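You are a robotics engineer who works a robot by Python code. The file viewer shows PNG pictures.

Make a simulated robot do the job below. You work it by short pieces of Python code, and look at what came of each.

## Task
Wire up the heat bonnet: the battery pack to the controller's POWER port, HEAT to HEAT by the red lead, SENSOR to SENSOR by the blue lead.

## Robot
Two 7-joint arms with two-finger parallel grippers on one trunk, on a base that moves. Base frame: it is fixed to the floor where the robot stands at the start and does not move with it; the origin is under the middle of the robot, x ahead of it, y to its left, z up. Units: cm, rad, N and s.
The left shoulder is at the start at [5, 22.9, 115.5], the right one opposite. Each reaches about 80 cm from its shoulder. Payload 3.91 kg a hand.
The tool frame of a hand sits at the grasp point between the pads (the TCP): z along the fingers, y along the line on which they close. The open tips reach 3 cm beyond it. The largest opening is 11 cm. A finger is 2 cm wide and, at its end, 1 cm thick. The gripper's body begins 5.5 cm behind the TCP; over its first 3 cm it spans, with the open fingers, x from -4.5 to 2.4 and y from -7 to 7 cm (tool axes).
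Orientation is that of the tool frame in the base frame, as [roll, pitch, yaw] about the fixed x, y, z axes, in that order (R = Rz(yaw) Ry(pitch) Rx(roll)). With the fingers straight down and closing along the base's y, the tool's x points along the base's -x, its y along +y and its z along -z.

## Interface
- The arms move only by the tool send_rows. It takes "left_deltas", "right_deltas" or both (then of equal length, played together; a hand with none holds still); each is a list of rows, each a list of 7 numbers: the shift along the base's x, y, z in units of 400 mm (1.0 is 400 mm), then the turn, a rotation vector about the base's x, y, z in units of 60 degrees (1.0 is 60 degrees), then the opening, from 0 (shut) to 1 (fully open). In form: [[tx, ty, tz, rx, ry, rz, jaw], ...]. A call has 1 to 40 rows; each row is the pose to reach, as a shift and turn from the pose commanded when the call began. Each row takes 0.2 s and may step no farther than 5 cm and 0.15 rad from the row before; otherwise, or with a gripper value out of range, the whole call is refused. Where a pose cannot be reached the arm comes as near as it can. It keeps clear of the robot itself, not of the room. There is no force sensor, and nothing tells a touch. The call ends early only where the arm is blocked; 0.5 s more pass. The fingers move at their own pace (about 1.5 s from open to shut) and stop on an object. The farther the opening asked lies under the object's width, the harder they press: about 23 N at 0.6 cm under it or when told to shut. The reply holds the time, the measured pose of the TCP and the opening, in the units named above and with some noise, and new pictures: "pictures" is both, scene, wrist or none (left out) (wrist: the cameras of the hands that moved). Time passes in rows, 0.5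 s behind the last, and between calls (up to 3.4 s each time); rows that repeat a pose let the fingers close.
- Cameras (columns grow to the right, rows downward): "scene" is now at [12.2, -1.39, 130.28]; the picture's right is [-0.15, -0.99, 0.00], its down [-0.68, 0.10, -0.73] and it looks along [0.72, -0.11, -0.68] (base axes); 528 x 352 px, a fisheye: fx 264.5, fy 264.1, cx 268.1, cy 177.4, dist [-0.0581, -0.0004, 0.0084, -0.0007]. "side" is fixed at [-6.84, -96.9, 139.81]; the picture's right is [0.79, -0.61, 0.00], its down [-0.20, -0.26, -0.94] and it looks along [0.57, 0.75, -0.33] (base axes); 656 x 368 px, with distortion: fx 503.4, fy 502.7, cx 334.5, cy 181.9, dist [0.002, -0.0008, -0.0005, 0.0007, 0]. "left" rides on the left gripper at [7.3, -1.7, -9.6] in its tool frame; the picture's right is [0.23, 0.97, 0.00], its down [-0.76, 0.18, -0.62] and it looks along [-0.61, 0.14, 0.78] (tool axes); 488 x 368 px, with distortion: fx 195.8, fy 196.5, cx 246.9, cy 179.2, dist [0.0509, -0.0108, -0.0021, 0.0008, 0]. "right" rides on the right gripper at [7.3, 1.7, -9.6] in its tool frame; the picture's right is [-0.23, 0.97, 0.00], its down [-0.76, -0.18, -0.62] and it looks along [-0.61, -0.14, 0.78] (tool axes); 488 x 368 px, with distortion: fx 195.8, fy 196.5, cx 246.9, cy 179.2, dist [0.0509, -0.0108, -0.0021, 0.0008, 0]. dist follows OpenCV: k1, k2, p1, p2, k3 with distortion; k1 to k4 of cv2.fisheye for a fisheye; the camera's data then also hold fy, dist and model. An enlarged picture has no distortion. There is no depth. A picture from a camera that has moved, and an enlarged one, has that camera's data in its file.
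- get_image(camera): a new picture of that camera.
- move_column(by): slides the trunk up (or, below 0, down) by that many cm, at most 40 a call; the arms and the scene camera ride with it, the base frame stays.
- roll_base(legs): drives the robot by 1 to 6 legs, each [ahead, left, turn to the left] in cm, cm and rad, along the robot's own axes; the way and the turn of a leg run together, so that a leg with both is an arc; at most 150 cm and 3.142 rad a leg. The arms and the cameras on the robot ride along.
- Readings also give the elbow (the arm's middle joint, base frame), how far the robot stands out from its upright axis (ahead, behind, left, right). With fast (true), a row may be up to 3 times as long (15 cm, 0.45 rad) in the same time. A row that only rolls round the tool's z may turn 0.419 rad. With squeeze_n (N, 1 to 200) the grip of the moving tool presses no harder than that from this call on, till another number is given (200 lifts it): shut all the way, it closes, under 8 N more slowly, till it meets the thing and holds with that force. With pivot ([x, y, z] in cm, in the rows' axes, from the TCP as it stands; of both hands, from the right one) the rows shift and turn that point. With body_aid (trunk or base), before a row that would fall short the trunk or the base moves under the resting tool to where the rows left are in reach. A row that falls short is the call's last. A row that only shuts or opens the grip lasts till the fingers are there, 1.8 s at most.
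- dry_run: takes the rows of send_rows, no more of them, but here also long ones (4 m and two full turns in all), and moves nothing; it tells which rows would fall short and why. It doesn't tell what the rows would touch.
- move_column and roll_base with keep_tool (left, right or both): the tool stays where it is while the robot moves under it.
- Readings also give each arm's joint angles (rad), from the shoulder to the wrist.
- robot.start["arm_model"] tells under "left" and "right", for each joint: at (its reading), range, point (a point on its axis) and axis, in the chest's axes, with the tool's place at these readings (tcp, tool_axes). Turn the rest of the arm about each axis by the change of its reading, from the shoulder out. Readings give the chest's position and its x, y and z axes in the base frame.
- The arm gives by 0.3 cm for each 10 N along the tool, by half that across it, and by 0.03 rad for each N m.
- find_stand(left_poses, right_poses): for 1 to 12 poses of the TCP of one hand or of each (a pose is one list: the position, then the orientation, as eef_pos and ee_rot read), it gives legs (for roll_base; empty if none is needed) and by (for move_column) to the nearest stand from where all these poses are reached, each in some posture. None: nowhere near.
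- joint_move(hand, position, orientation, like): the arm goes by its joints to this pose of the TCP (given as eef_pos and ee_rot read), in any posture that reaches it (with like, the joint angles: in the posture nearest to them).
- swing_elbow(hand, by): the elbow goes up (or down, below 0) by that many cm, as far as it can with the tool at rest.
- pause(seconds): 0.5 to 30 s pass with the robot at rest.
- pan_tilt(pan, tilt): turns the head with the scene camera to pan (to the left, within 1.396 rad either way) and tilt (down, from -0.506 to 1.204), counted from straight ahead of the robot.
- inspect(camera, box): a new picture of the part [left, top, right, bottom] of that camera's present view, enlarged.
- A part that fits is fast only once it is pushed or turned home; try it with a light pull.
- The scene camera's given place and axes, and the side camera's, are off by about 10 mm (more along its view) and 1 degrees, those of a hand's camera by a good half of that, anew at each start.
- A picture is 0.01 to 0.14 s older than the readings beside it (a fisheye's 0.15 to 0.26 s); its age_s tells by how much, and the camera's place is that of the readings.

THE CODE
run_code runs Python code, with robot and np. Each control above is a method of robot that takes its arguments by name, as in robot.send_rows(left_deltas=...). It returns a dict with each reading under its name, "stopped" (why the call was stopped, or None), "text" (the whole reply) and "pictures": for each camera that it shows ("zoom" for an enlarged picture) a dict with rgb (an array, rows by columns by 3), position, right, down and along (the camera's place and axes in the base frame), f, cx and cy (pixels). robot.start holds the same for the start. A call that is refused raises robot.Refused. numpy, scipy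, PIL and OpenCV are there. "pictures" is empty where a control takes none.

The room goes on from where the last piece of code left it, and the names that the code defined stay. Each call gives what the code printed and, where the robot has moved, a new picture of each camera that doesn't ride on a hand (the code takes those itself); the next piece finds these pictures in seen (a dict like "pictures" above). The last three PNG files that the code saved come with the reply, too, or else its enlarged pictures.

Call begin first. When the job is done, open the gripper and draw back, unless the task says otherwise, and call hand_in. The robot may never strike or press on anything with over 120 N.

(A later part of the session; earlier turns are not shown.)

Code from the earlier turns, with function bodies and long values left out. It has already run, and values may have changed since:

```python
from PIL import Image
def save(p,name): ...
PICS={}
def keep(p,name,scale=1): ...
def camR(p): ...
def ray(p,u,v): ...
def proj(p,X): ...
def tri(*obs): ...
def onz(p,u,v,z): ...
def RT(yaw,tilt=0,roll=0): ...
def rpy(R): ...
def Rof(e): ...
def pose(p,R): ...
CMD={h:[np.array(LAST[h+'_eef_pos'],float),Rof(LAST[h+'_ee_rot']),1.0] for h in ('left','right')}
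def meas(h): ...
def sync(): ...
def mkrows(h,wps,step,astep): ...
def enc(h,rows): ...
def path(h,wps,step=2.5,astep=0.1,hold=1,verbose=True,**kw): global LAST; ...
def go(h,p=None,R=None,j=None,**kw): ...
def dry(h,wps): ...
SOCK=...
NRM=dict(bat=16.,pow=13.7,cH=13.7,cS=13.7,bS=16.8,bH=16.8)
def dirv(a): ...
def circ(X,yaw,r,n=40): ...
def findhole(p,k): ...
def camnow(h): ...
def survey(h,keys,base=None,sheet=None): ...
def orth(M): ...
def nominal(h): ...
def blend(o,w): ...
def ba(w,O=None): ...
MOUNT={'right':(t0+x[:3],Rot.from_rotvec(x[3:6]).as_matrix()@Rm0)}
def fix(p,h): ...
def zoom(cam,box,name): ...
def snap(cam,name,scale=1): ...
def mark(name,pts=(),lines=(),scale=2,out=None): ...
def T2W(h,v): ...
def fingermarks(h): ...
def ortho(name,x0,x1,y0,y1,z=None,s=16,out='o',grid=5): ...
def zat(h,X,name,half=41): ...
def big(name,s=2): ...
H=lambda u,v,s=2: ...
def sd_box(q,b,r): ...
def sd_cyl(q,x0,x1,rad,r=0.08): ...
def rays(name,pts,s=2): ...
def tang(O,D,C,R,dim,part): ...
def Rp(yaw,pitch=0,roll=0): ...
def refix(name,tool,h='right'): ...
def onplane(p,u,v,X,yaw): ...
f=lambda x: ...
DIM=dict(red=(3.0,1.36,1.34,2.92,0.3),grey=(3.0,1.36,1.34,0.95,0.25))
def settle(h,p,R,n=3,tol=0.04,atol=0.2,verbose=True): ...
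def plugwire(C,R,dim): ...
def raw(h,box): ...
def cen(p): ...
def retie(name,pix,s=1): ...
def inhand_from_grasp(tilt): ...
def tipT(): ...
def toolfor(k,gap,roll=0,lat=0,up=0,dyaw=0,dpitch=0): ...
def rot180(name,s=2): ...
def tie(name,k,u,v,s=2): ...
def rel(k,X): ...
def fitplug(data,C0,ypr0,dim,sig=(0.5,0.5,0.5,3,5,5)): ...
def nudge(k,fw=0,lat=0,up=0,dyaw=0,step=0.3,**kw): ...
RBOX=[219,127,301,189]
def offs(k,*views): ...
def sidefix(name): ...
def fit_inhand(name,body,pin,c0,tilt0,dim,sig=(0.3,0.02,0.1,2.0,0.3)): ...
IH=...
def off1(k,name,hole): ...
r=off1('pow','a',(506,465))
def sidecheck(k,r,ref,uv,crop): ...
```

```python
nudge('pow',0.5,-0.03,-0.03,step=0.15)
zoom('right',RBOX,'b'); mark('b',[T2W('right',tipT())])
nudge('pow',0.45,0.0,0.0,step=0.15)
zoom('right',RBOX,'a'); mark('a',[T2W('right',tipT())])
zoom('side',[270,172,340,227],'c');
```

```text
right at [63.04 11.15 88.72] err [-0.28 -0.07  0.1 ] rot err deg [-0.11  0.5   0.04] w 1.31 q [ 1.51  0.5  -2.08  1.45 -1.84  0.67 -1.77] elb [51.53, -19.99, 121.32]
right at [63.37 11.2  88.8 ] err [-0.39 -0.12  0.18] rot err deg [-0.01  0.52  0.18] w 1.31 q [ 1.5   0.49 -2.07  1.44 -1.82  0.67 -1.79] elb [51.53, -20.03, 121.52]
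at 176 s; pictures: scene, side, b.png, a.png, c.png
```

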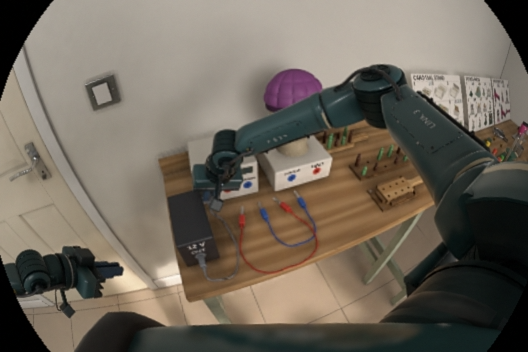

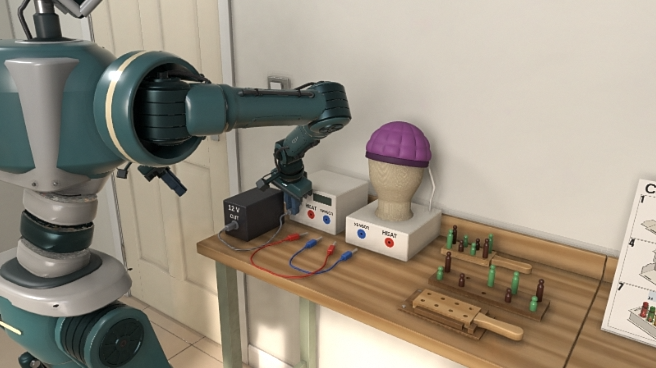

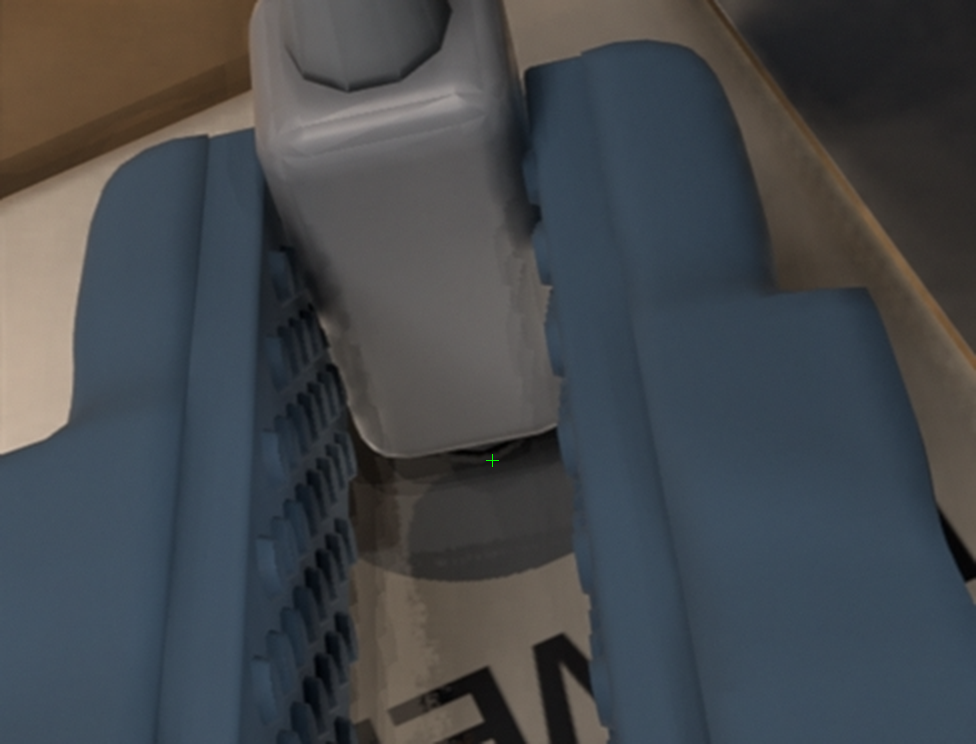

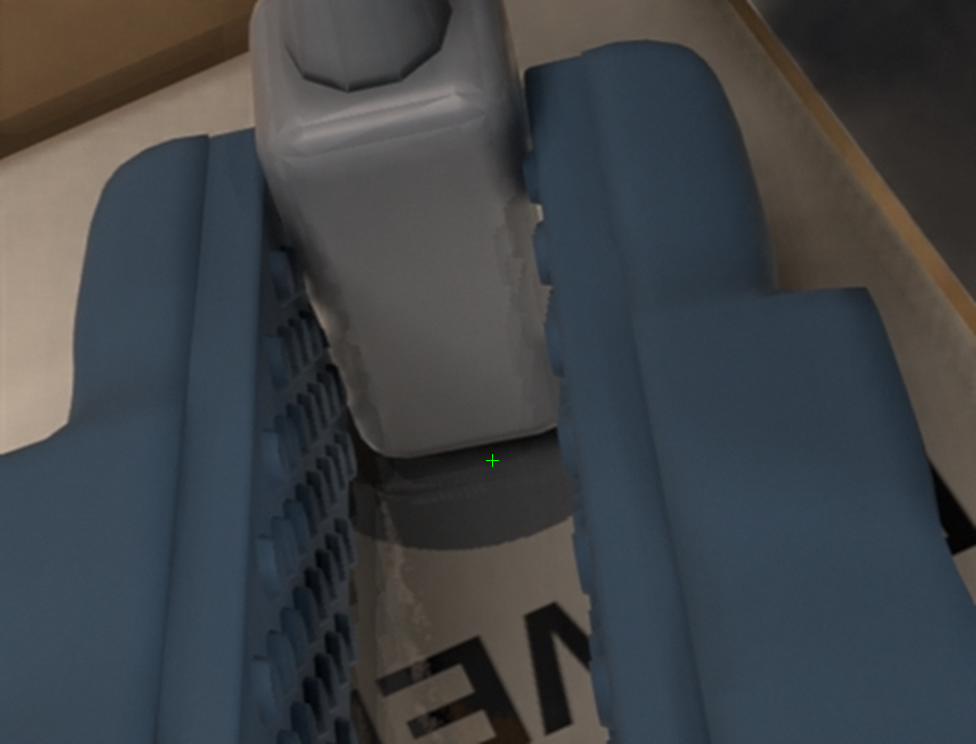

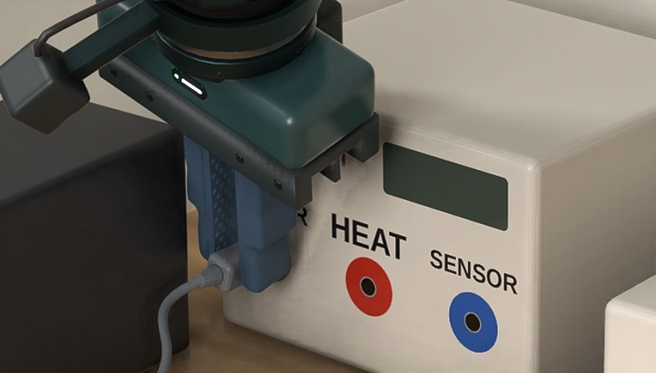

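```python
nudge('pow',0.4,0.0,0.0,step=0.15)
zoom('right',RBOX,'b'); mark('b',[T2W('right',tipT())])
zoom('side',[270,172,340,227],'c');
```

```text
right at [63.4  11.2  88.74] err [-0.75 -0.22  0.12] rot err deg [-0.18  0.55  0.13] w 1.31 q [ 1.5   0.49 -2.07  1.42 -1.81  0.67 -1.81] elb [51.65, -19.76, 121.54]
at 177 s; pictures: scene, side, b.png, c.png
```

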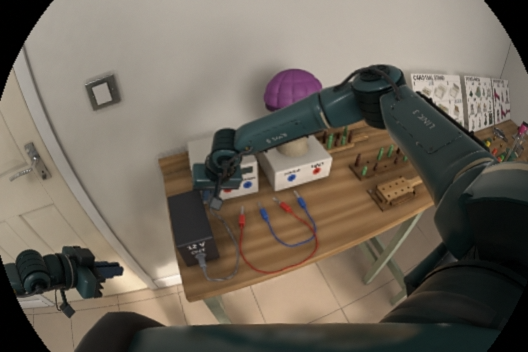

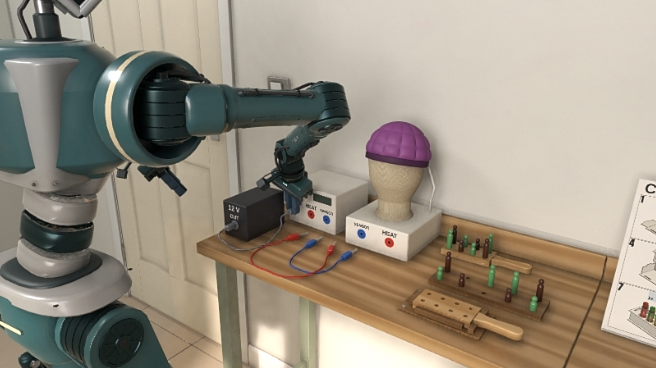

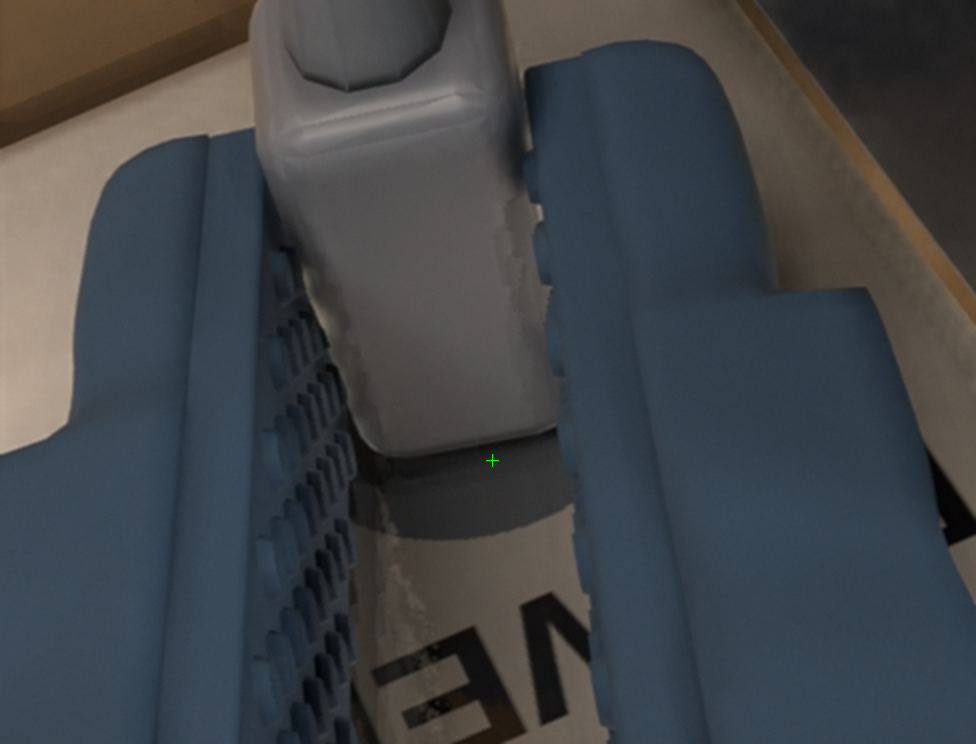

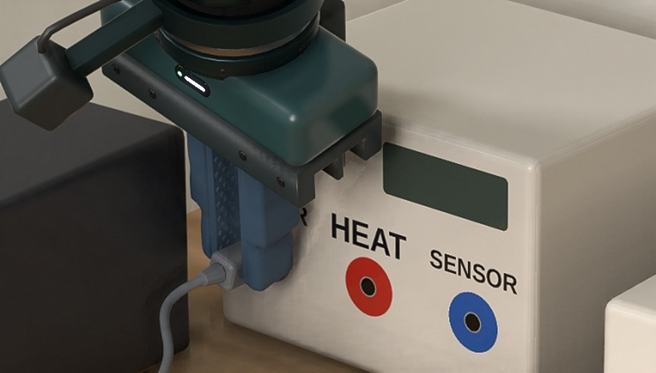

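```python
nudge('pow',0.3,0.0,0.0,step=0.15)
zoom('right',RBOX,'b'); mark('b',[T2W('right',tipT())])
zoom('side',[270,172,340,227],'c');
```

```text
right at [63.59 11.43 88.7 ] err [-0.85 -0.06  0.08] rot err deg [-0.12  0.91  0.28] w 1.31 q [ 1.5   0.48 -2.07  1.41 -1.79  0.67 -1.83] elb [51.76, -19.42, 120.96]
at 178 s; pictures: scene, side, b.png, c.png
```

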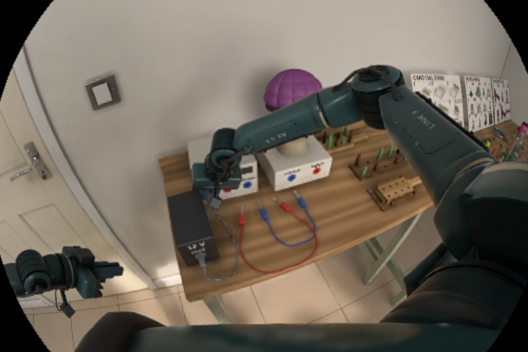

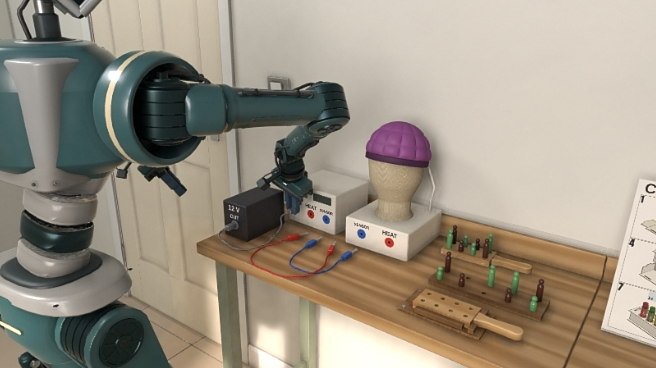

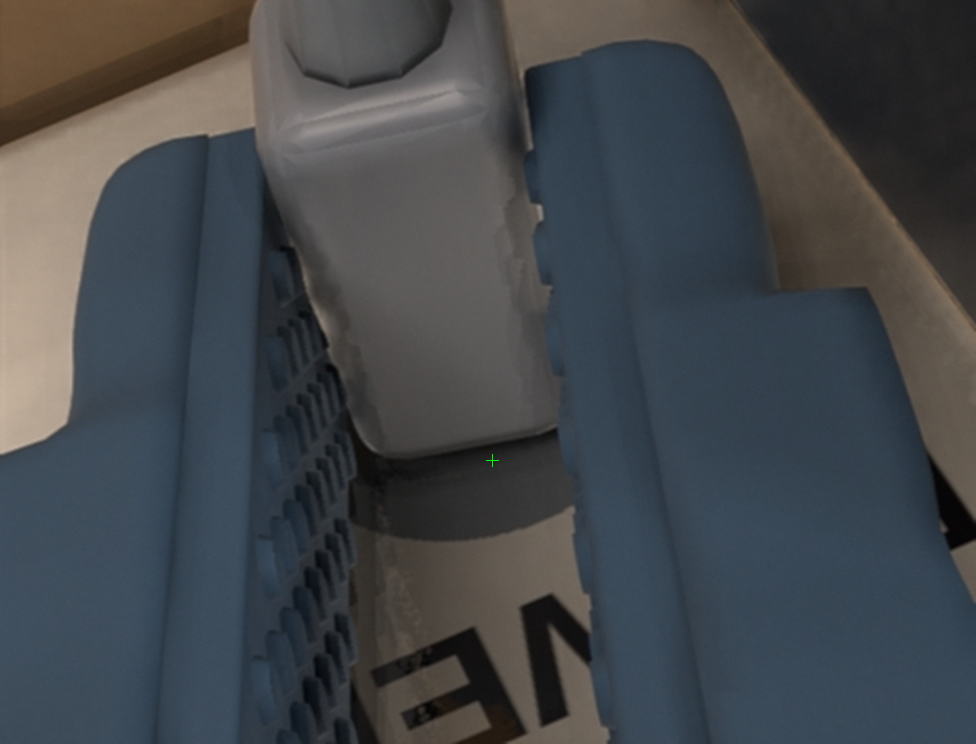

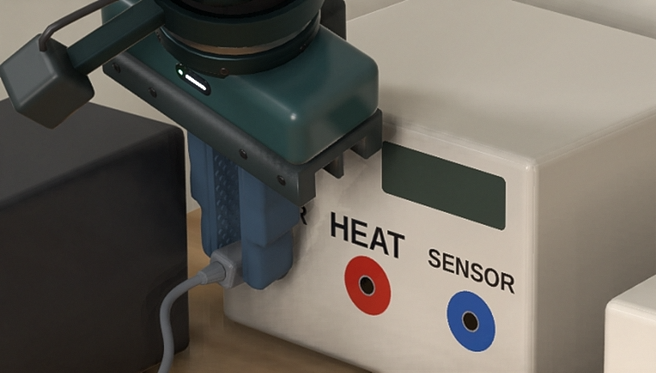

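```python
nudge('pow',-1.2,0.05,0.0,step=0.25)
zoom('right',RBOX,'b'); mark('b',[T2W('right',tipT())])
nudge('pow',0.33,0.0,0.0,step=0.25)
go('right',j=0.175,hold=3)
P,R,_=CMD['right']
go('right',P-R[:,2]*2.5,R,step=0.6)
go('right',P-R[:,2]*2.5+dirv(13.6)*-2+dirv(103.6)*-3+[0,0,3],R,step=1.0)
zat('right',SOCK['pow']-dirv(13.6),'a',50); big('a')
zoom('side',[270,172,340,227],'c');
```

```text
right at [63.63 11.34 88.63] err [0.37 0.09 0.01] rot err deg [ 0.4  -0.35  0.04] w 1.31 q [ 1.5   0.49 -2.07  1.44 -1.86  0.66 -1.76] elb [51.57, -19.73, 121.45]
right at [63.64 11.34 88.64] err [0.06 0.01 0.02] rot err deg [ 0.42 -0.12  0.17] w 1.31 q [ 1.5   0.49 -2.07  1.43 -1.84  0.66 -1.78] elb [51.86, -19.68, 121.17]
right at [63.52 11.12 88.65] err [-0.06 -0.21  0.03] rot err deg [-0.14 -0.08  0.06] w 1.89 q [ 1.5   0.49 -2.07  1.43 -1.84  0.67 -1.78] elb [51.75, -19.49, 121.67]
right at [62.93 10.55 91.05] err [-0.04  0.04  0.14] rot err deg [-0.14 -0.08  0.06] w 1.89 q [ 1.55  0.54 -2.07  1.52 -1.84  0.71 -1.76] elb [51.51, -21.18, 122.98]
right at [61.89  6.94 94.32] err [ 0.16 -0.19  0.41] rot err deg [-0.14 -0.08  0.06] w 1.89 q [ 1.63  0.67 -2.08  1.69 -1.87  0.74 -1.74] elb [50.92, -25.28, 125.55]
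at 184 s; pictures: scene, side, b.png, a.png, c.png
```

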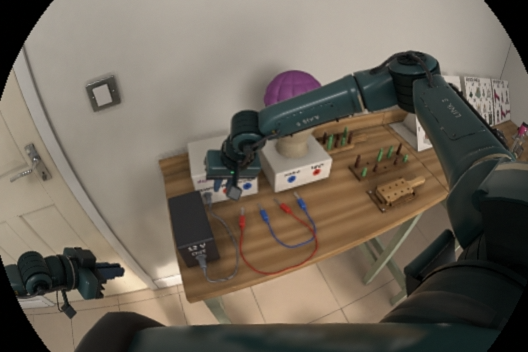

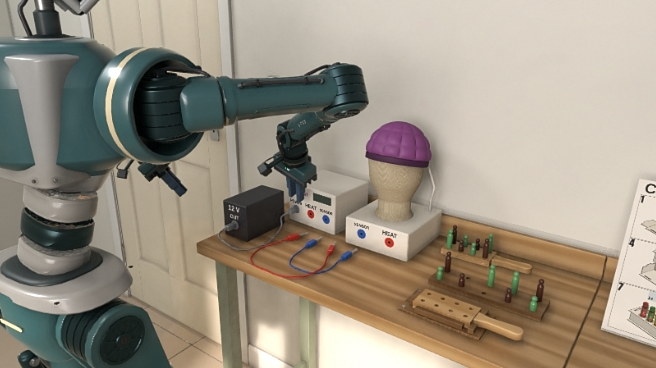

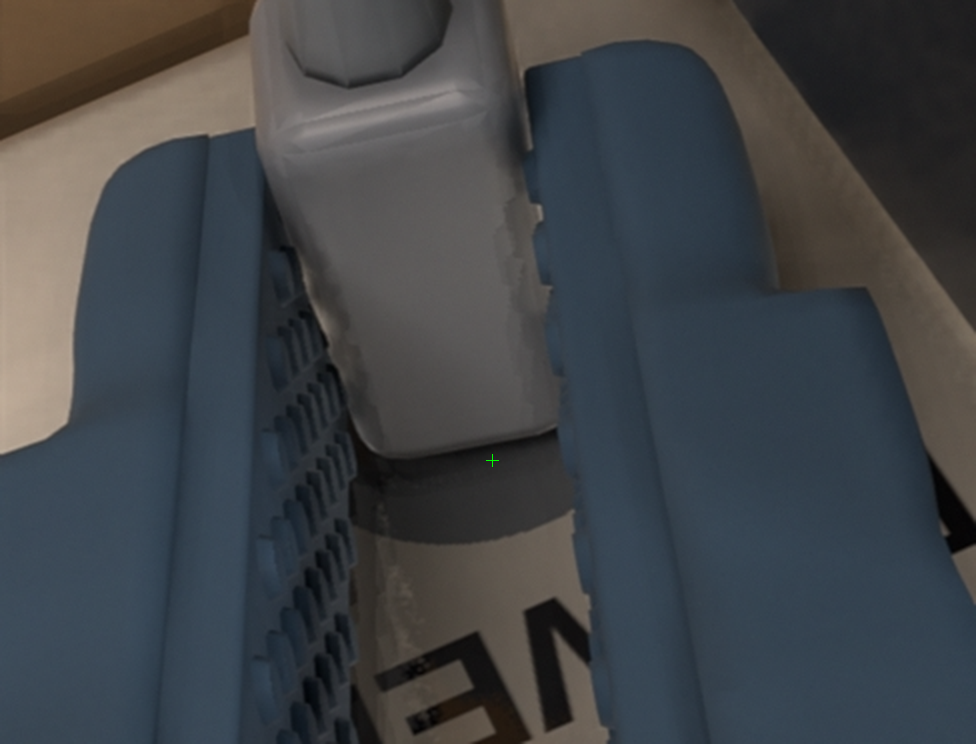

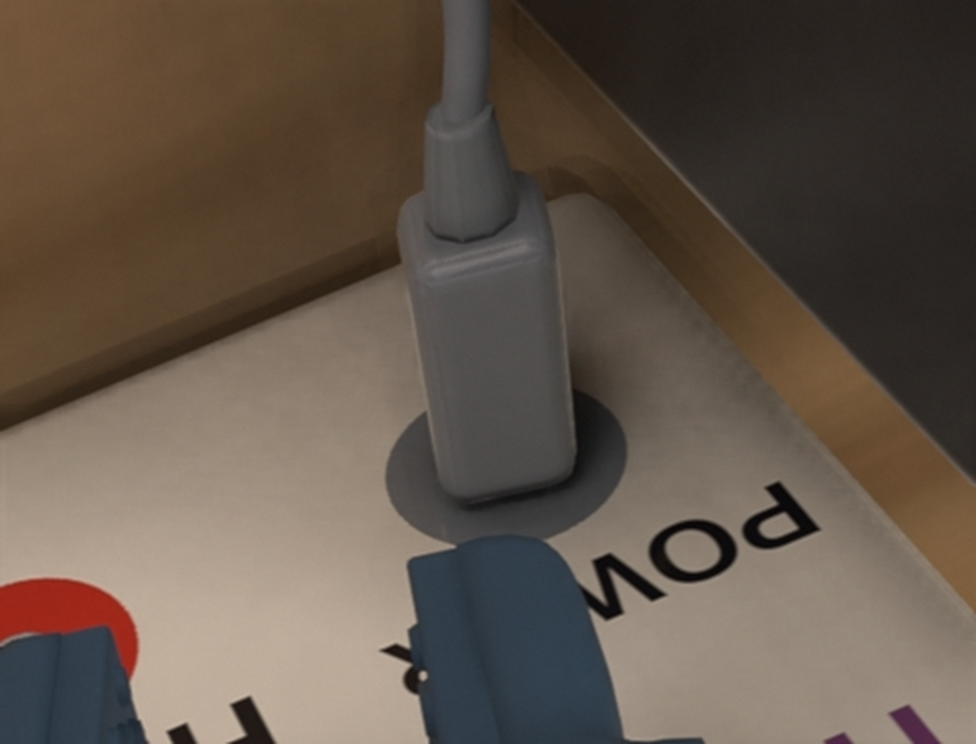

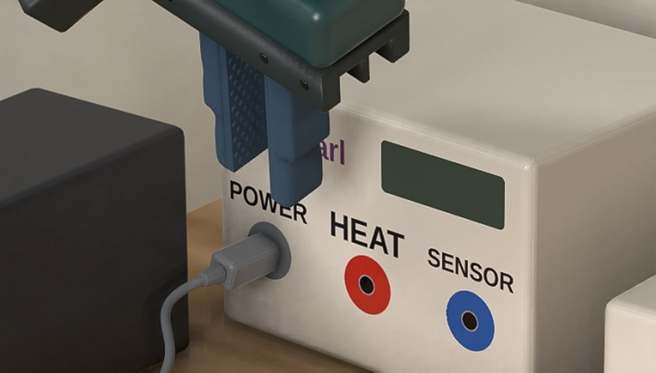

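```python
def hole3(k,h='right'):
    z=zat(h,SOCK[k],'tmp',30); f=findhole(z,k); X=onplane(z,*f[0],SOCK[k],NRM[k]); print(k,'score',round(f[1],2),'shift',rel(k,X)); return z,f[0]
VS={'cH':[],'cS':[]}
for p,Rr in [((58,3,93),RT(13,18)),((59,-1,92),RT(35,20)),((57,2.5,90),RT(5,18))]:
    go('right',p,Rr,j=1.0 if p[2]>90.5 else 0.7,hold=3)
    for k in VS:
        try: z,uv=hole3(k); VS[k].append((z,*uv))
        except Exception as e: print(k,e)
zat('right',(59.5,3.7,82.8),'g1',50); big('g1')
snap('right','a',2); ortho('a',46,70,-16,14,s=28,grid=2)
```

```text
right at [58.08  2.93 93.19] err [ 0.08 -0.07  0.19] rot err deg [ 0.03 -0.04 -0.01] w 11.0 q [ 1.69  0.62 -2.19  1.84 -1.99  0.99 -1.56] elb [51.49, -24.17, 126.78]
cH score 0.77 shift [0.   0.13 0.07]
cS score 0.76 shift [0.   0.15 0.  ]
right at [59.1  -1.02 92.22] err [ 0.1  -0.02  0.22] rot err deg [0.16 0.11 0.17] w 11.0 q [ 1.63  0.84 -2.15  1.89 -2.07  0.85 -2.06] elb [49.77, -30.15, 125.37]
cH score 0.78 shift [ 0.   -0.01  0.16]
cS score 0.78 shift [0.   0.05 0.09]
right at [56.97  2.52 90.2 ] err [-0.03  0.02  0.2 ] rot err deg [ 0.02  0.18 -0.03] w 7.69 q [ 1.5   0.65 -2.05  1.82 -2.12  1.11 -1.42] elb [51.3, -24.31, 122.25]
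cH score 0.72 shift [-0.    0.19  0.1 ]
cS score 0.74 shift [0.   0.22 0.04]
at 189 s; pictures: scene, side, g1.png, a.png, o.png
```

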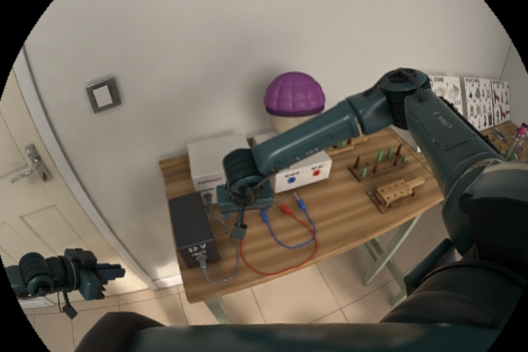

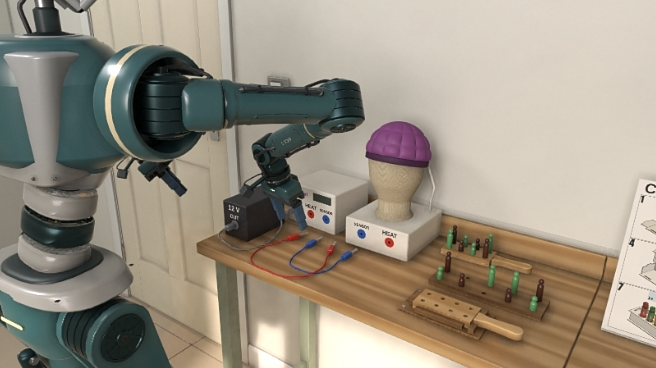

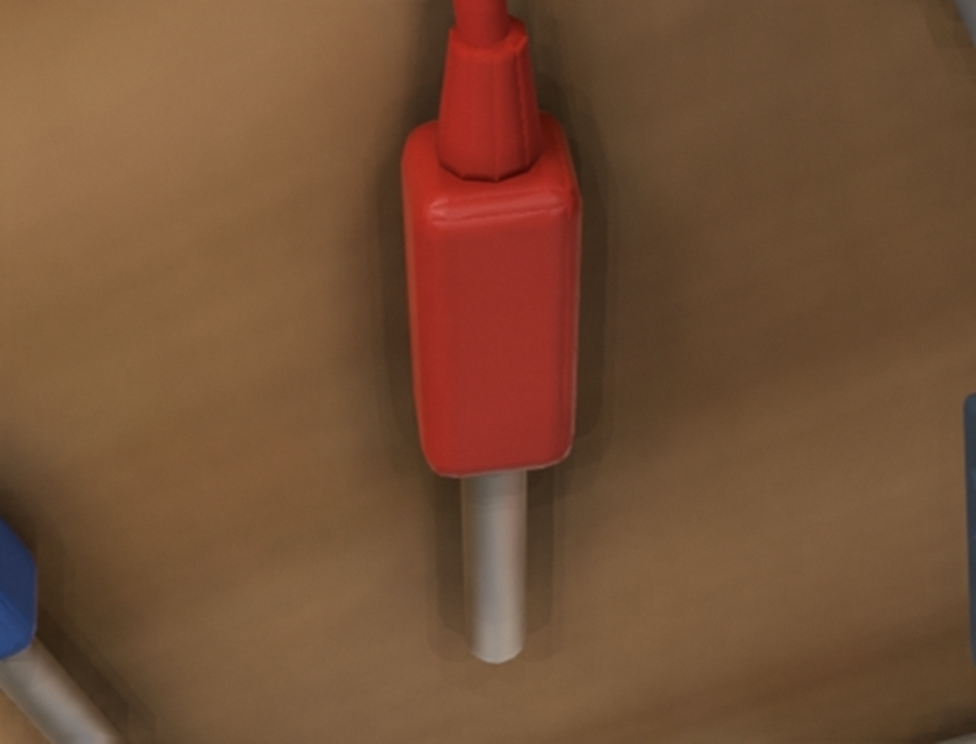

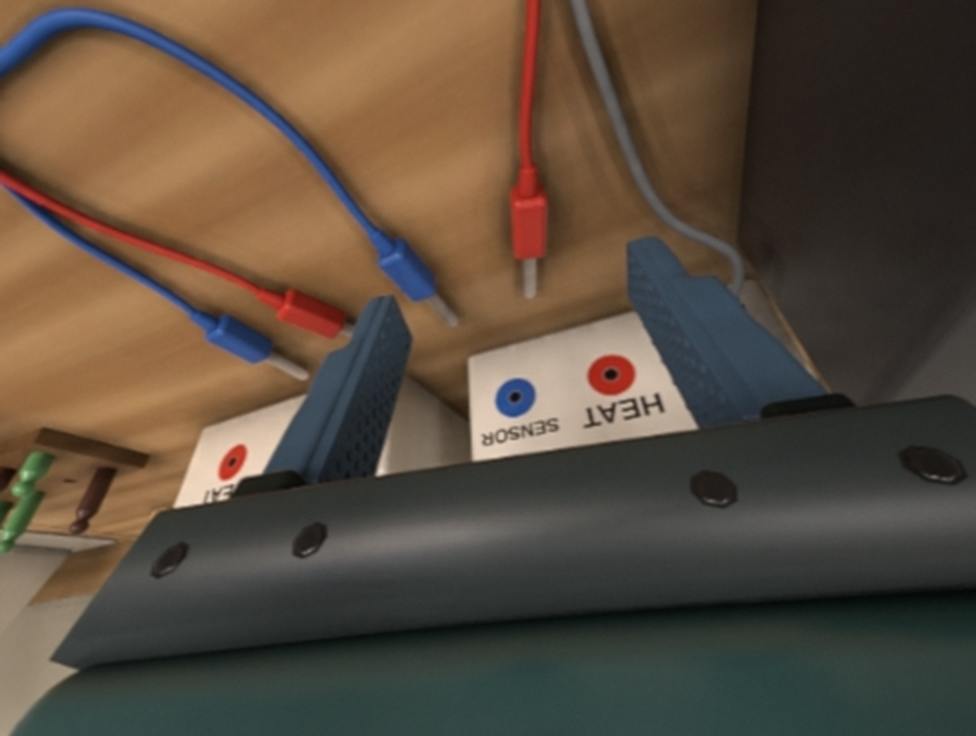

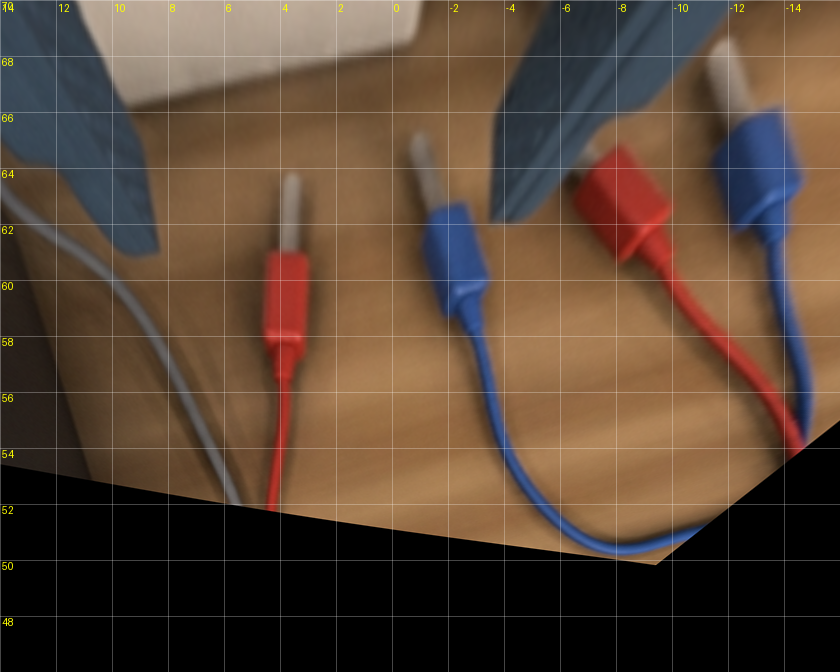

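```python
zoom('side',[270,172,340,227],'c'); sidefix('c')
for k in VS: print(k,'tri',rel(k,tri(*VS[k])[0]),[rel(k,onz(*v,86.17)) for v in VS[k]])
d={}
for k,a,b in(('cH',(368,287),(367,284.5)),('cS',(472,322.5),(470,321))):
    d[k]=onz('c',*b,86.17)-onz('c',*a,86.17); print(k,rel(k,SOCK[k]+d[k]))
data=[('g1','body',[(420,123),(403,150),(402,175),(412,330),(422,450),(438,474),(500,474),(560,462),(575,440),(579,320),(582,205),(565,128),(548,112)]),('g1','pin',[(462,490),(467,570),(473,650),(495,663),(524,645),(526,560),(527,480)])]
Cf,Rf,ypr=fitplug(data,np.array([59,3.7,82.8]),(-3,0,0),DIM['red'],sig=(1,1,0.05,10,2,2)); print(Cf,ypr)
```

```text
cH tri [ 0.34  0.17 -0.11] [array([0.08, 0.14, 0.02]), array([0.22, 0.09, 0.02]), array([0.14, 0.19, 0.02])]
cS tri [ 0.29  0.11 -0.14] [array([ 0.04,  0.14, -0.02]), array([ 0.17,  0.08, -0.02]), array([ 0.12,  0.19, -0.02])]
cH [0.17 0.2  0.  ]
cS [0.06 0.15 0.  ]
res [-0.01 -0.01  0.01  0.    0.04 -0.03 -0.   -0.03  0.01  0.01  0.    0.01 -0.03  0.02 -0.   -0.01  0.01 -0.    0.    0.01]
[58.79  3.8  82.79] [-2.72 -0.35 -1.01]
at 189 s; pictures: c.png
```

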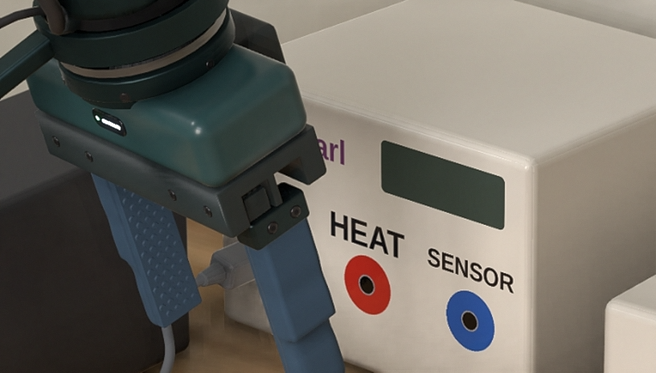

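```python
SOCK['cH']=SOCK['cH']+dirv(13.6)*0.16+dirv(103.6)*0.16; SOCK['cS']=SOCK['cS']+dirv(13.6)*0.09+dirv(103.6)*0.15; SOCK['pow']=SOCK['pow']+dirv(13.6)*0.24+dirv(103.6)*0.16
NRM.update(pow=12.8,cH=12.8,cS=12.8)
CT=np.array([0,0,2.65])
def pick(C,yaw,dim,tilt=12,j=0.28,back=0.1):
    R=RT(yaw,tilt); C=np.array([C[0],C[1],82.76]); P=C-dirv(yaw)*back-R@CT
    path('right',[(P+[0,0,4],R,j)],step=1.2,hold=4); go('right',P+[0,0,1.3],R,step=0.8)
    zat('right',C,'a',60); mark('a',fingermarks('right'),plugwire(C+[0,0,0.05],Rp(yaw),dim))
    return P,R
P,R=pick(Cf,-2.7,DIM['red'])
zoom('scene',[180,170,300,290],'b');
```

```text
right at [58.08  3.67 89.46] err [-0.06 -0.16  0.11] rot err deg [0.1  0.31 0.11] w 3.07 q [ 1.47  0.59 -1.99  1.67 -1.94  1.12 -1.46] elb [51.49, -22.91, 121.8]
right at [58.13  3.67 86.73] err [-0.01 -0.16  0.08] rot err deg [0.15 0.19 0.18] w 3.07 q [ 1.42  0.56 -2.01  1.61 -1.97  1.07 -1.45] elb [50.99, -21.96, 120.08]
at 191 s; pictures: scene, side, a.png, b.png
```

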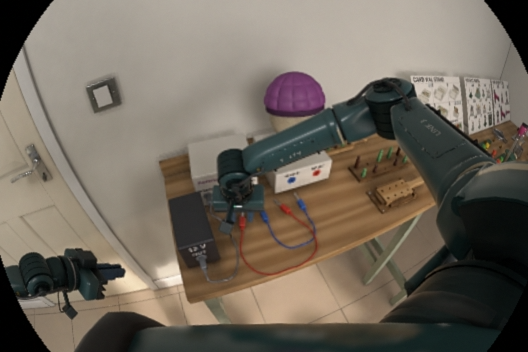

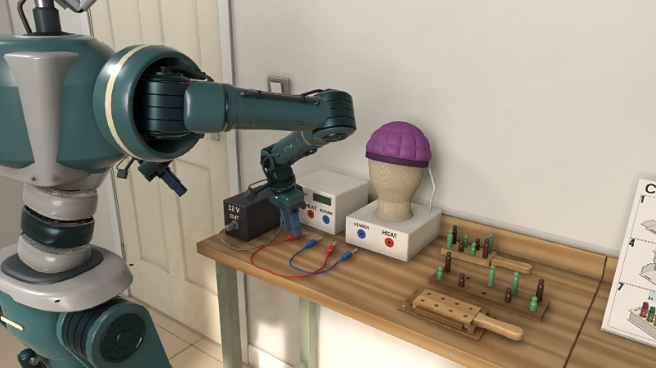

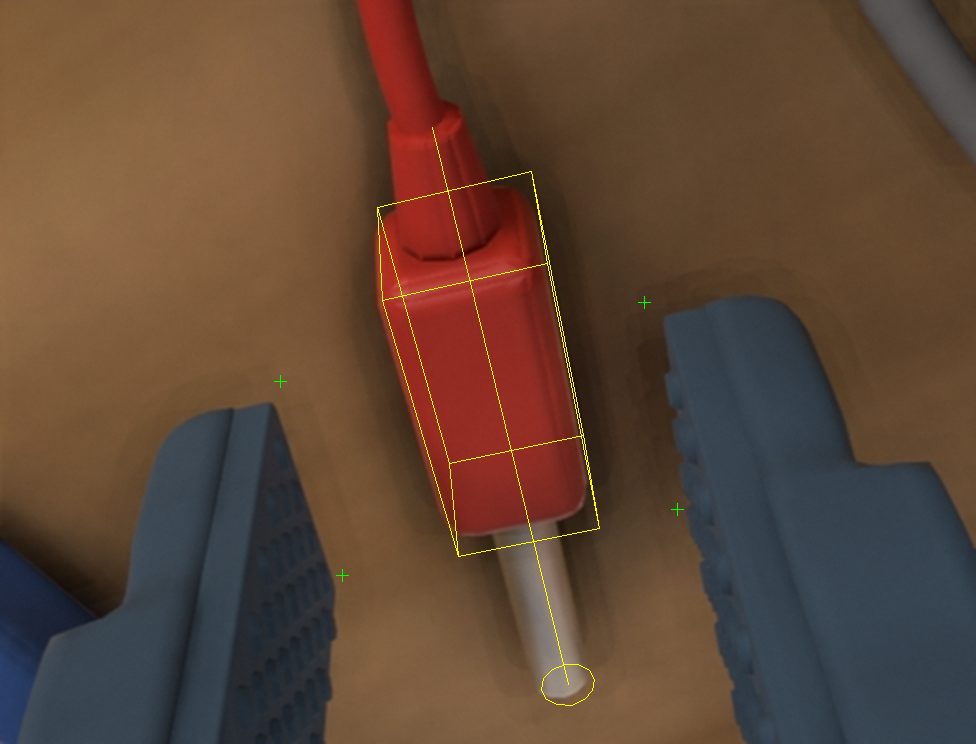

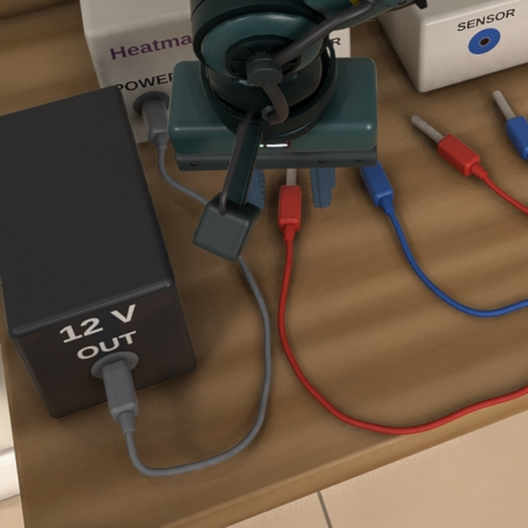

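```python
RB2=[219,130,305,195]
def grab(P,R):
    go('right',P+[0,0,0.4],R,step=0.5,verbose=False); go('right',P,R,step=0.3)
    go('right',j=0.0,hold=4)
    go('right',P+[0,0,2.5],R,step=0.7)
    zoom('right',[205,110,325,200],'b'); big('b')
grab(P,R)
uv=proj(PICS['d4'],T2W('right',CT)); zoom('side',[uv[0]-35,uv[1]-22,uv[0]+35,uv[1]+18],'c');
```

```text
right at [58.16  3.79 85.59] err [ 0.02 -0.04  0.24] rot err deg [0.1  0.25 0.11] w 3.07 q [ 1.4   0.55 -2.01  1.59 -1.99  1.06 -1.45] elb [51.23, -21.49, 119.66]
right at [58.15  3.77 85.6 ] err [ 0.01 -0.06  0.25] rot err deg [0.1  0.25 0.11] w 1.3 q [ 1.4   0.55 -2.01  1.59 -1.99  1.06 -1.45] elb [51.23, -21.49, 119.66]
right at [58.1   3.63 87.95] err [-0.04 -0.2   0.1 ] rot err deg [0.1  0.25 0.11] w 1.3 q [ 1.44  0.58 -2.    1.64 -1.96  1.1  -1.46] elb [51.28, -22.37, 120.71]
at 195 s; pictures: scene, side, b.png, c.png
```

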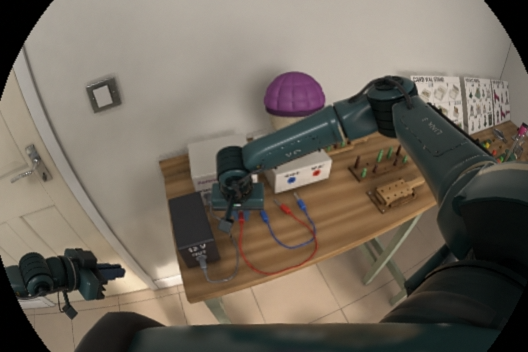

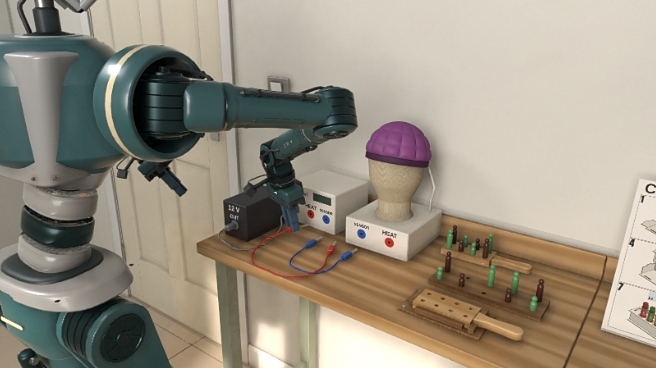

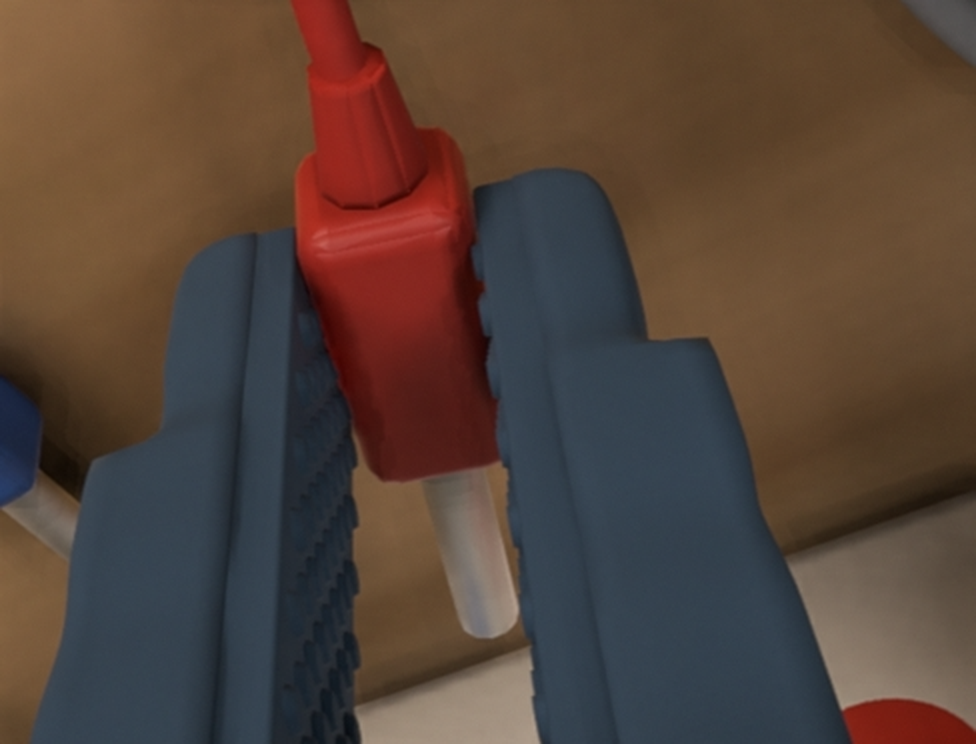

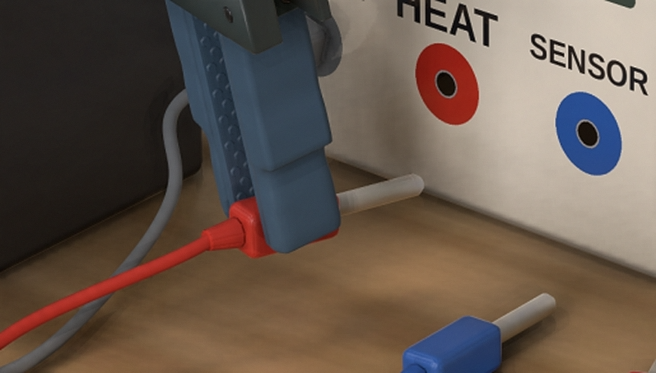

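```python
def sidepitch(tail,tip,yaw):
    sidefix('c'); Pm,Rm_=meas('right'); Cw=Pm+Rm_@CT
    a=onplane('c',*tail,Cw,yaw+90); b=onplane('c',*tip,Cw,yaw+90); print('pitch',np.degrees(np.arcsin((b-a)[2]/np.linalg.norm(b-a))),'len',np.linalg.norm(b-a), 'centre in tool',Rm_.T@(b-(b-a)/np.linalg.norm(b-a)*4.4-Pm))
sidepitch((207,240),(418,183),-2.6)
IH=fit_inhand('b',[(304,158),(295,185),(298,250),(372,470),(392,481),(440,475),(490,464),(440,129),(462,155),(473,210)],[(425,490),(445,570),(463,628),(487,638),(517,618),(505,550),(488,480)],(0,0.02,2.72),12,DIM['red'])
P,R=toolfor('cH',1.0); print(P)
path('right',[(P+[0,-1.5,0],R,None),(P,R,None)],step=0.7)
zoom('right',[222,140,304,202],'a'); mark('a',[T2W('right',tipT()),SOCK['cH']])
SB=[272,184,342,224]; zoom('side',SB,'c'); big('c')
```

```text
pitch 0.19793306176433131 len 6.873557858713848 centre in tool [0.04 0.   2.6 ]
inhand [-0.16  0.03  2.94 11.43 -0.02] res [-0.04  0.01  0.01 -0.02 -0.04 -0.01 -0.02 -0.06  0.01  0.01  0.    0.03  0.02  0.    0.01  0.02  0.01]
[60.77  5.99 89.01]
right at [60.49  5.75 89.08] err [-0.28 -0.24  0.07] rot err deg [-0.01 -0.09  0.1 ] w 1.3 q [ 1.46  0.55 -1.98  1.54 -1.88  1.04 -1.81] elb [51.73, -21.44, 121.33]
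at 197 s; pictures: scene, side, a.png, c.png
```

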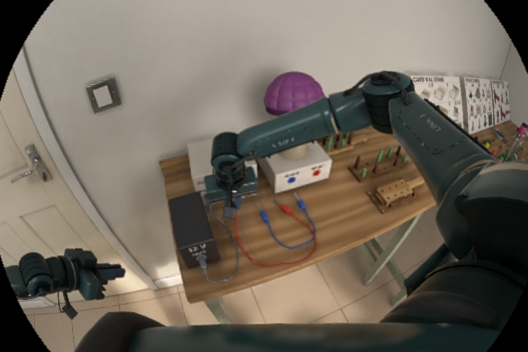

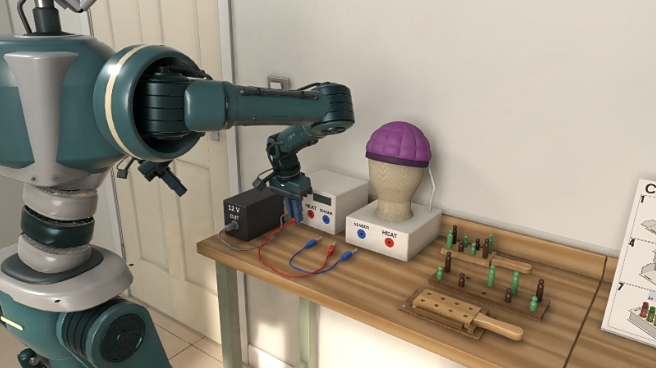

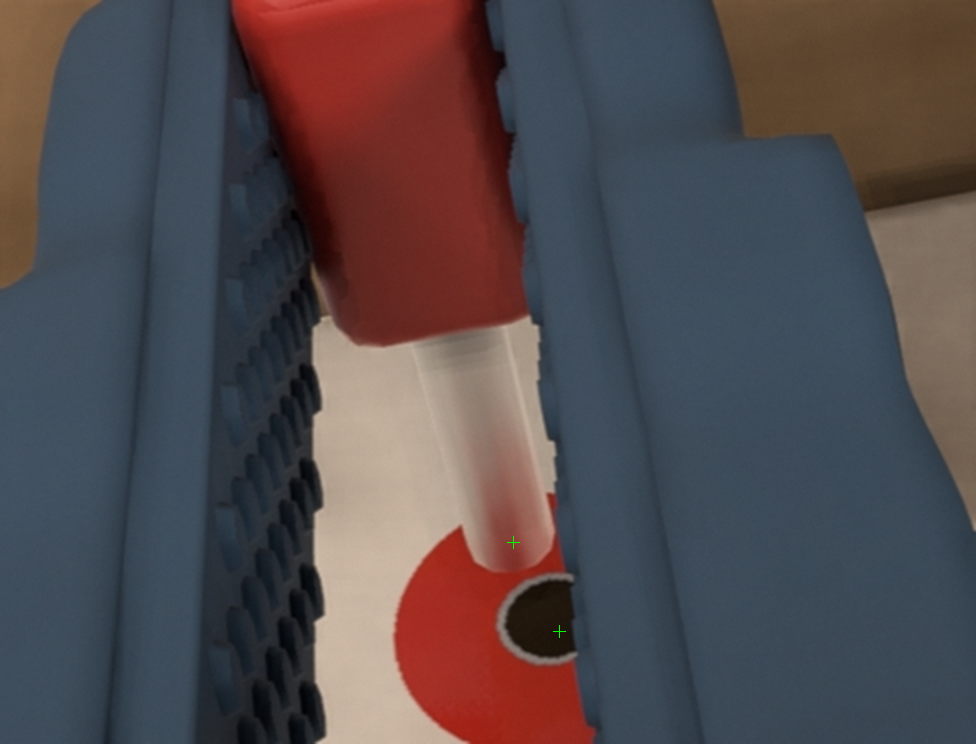

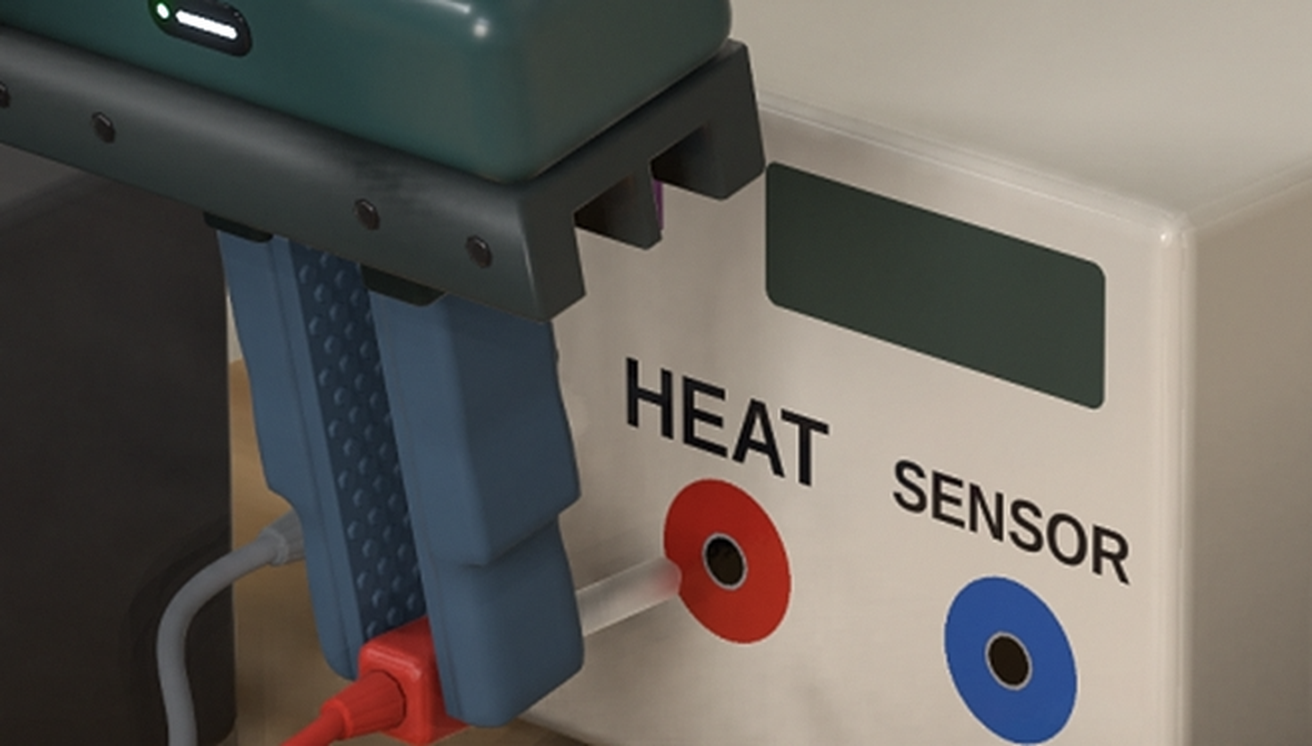

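```python
sidefix('c')
r=offs('cH',('c',(724,561),(668,577)),('a',(552,619),(512,542)))
def tip_in_tool(k,r,name):
    Rm_=PICS[name]['tool'][1]; Pm=PICS[name]['position']-Rm_@MOUNT['right'][0]
    return Rm_.T@(SOCK[k]+dirv(NRM[k])*r[0]+dirv(NRM[k]+90)*r[1]+[0,0,r[2]]-Pm)
tt=tip_in_tool('cH',r,'a'); print(tt,tipT())
IH['c']=IH['c']+tt-tipT(); print(IH['c'])
a=onplane('c',*H(330,722),SOCK['cH']+dirv(102.8)*r[1],102.8); b=onplane('c',*H(668,577),SOCK['cH']+dirv(102.8)*r[1],102.8); print('pitch',np.degrees(np.arcsin((b-a)[2]/np.linalg.norm(b-a))))
nudge('cH',-r[0]-0.3,-r[1],-r[2])
AB=[222,140,304,202]
zoom('right',AB,'a'); mark('a',[T2W('right',tipT()),T2W('right',tipT())+dirv(12.8)*0.3])
zoom('side',SB,'c'); big('c')
```

```text
tip rel (fw,left,up) [-1.35 -0.13  0.22] [0.01, 0.01]
[-4.41  0.02  3.75] [-4.49  0.03  3.82]
[-0.08  0.03  2.87]
pitch -0.2769323240678847
right at [61.75  6.38 89.14] err [-0.02  0.03  0.35] rot err deg [ 0.11 -0.07  0.12] w 1.3 q [ 1.45  0.52 -1.97  1.47 -1.85  1.04 -1.86] elb [51.58, -20.62, 121.3]
at 198 s; pictures: scene, side, a.png, c.png
```

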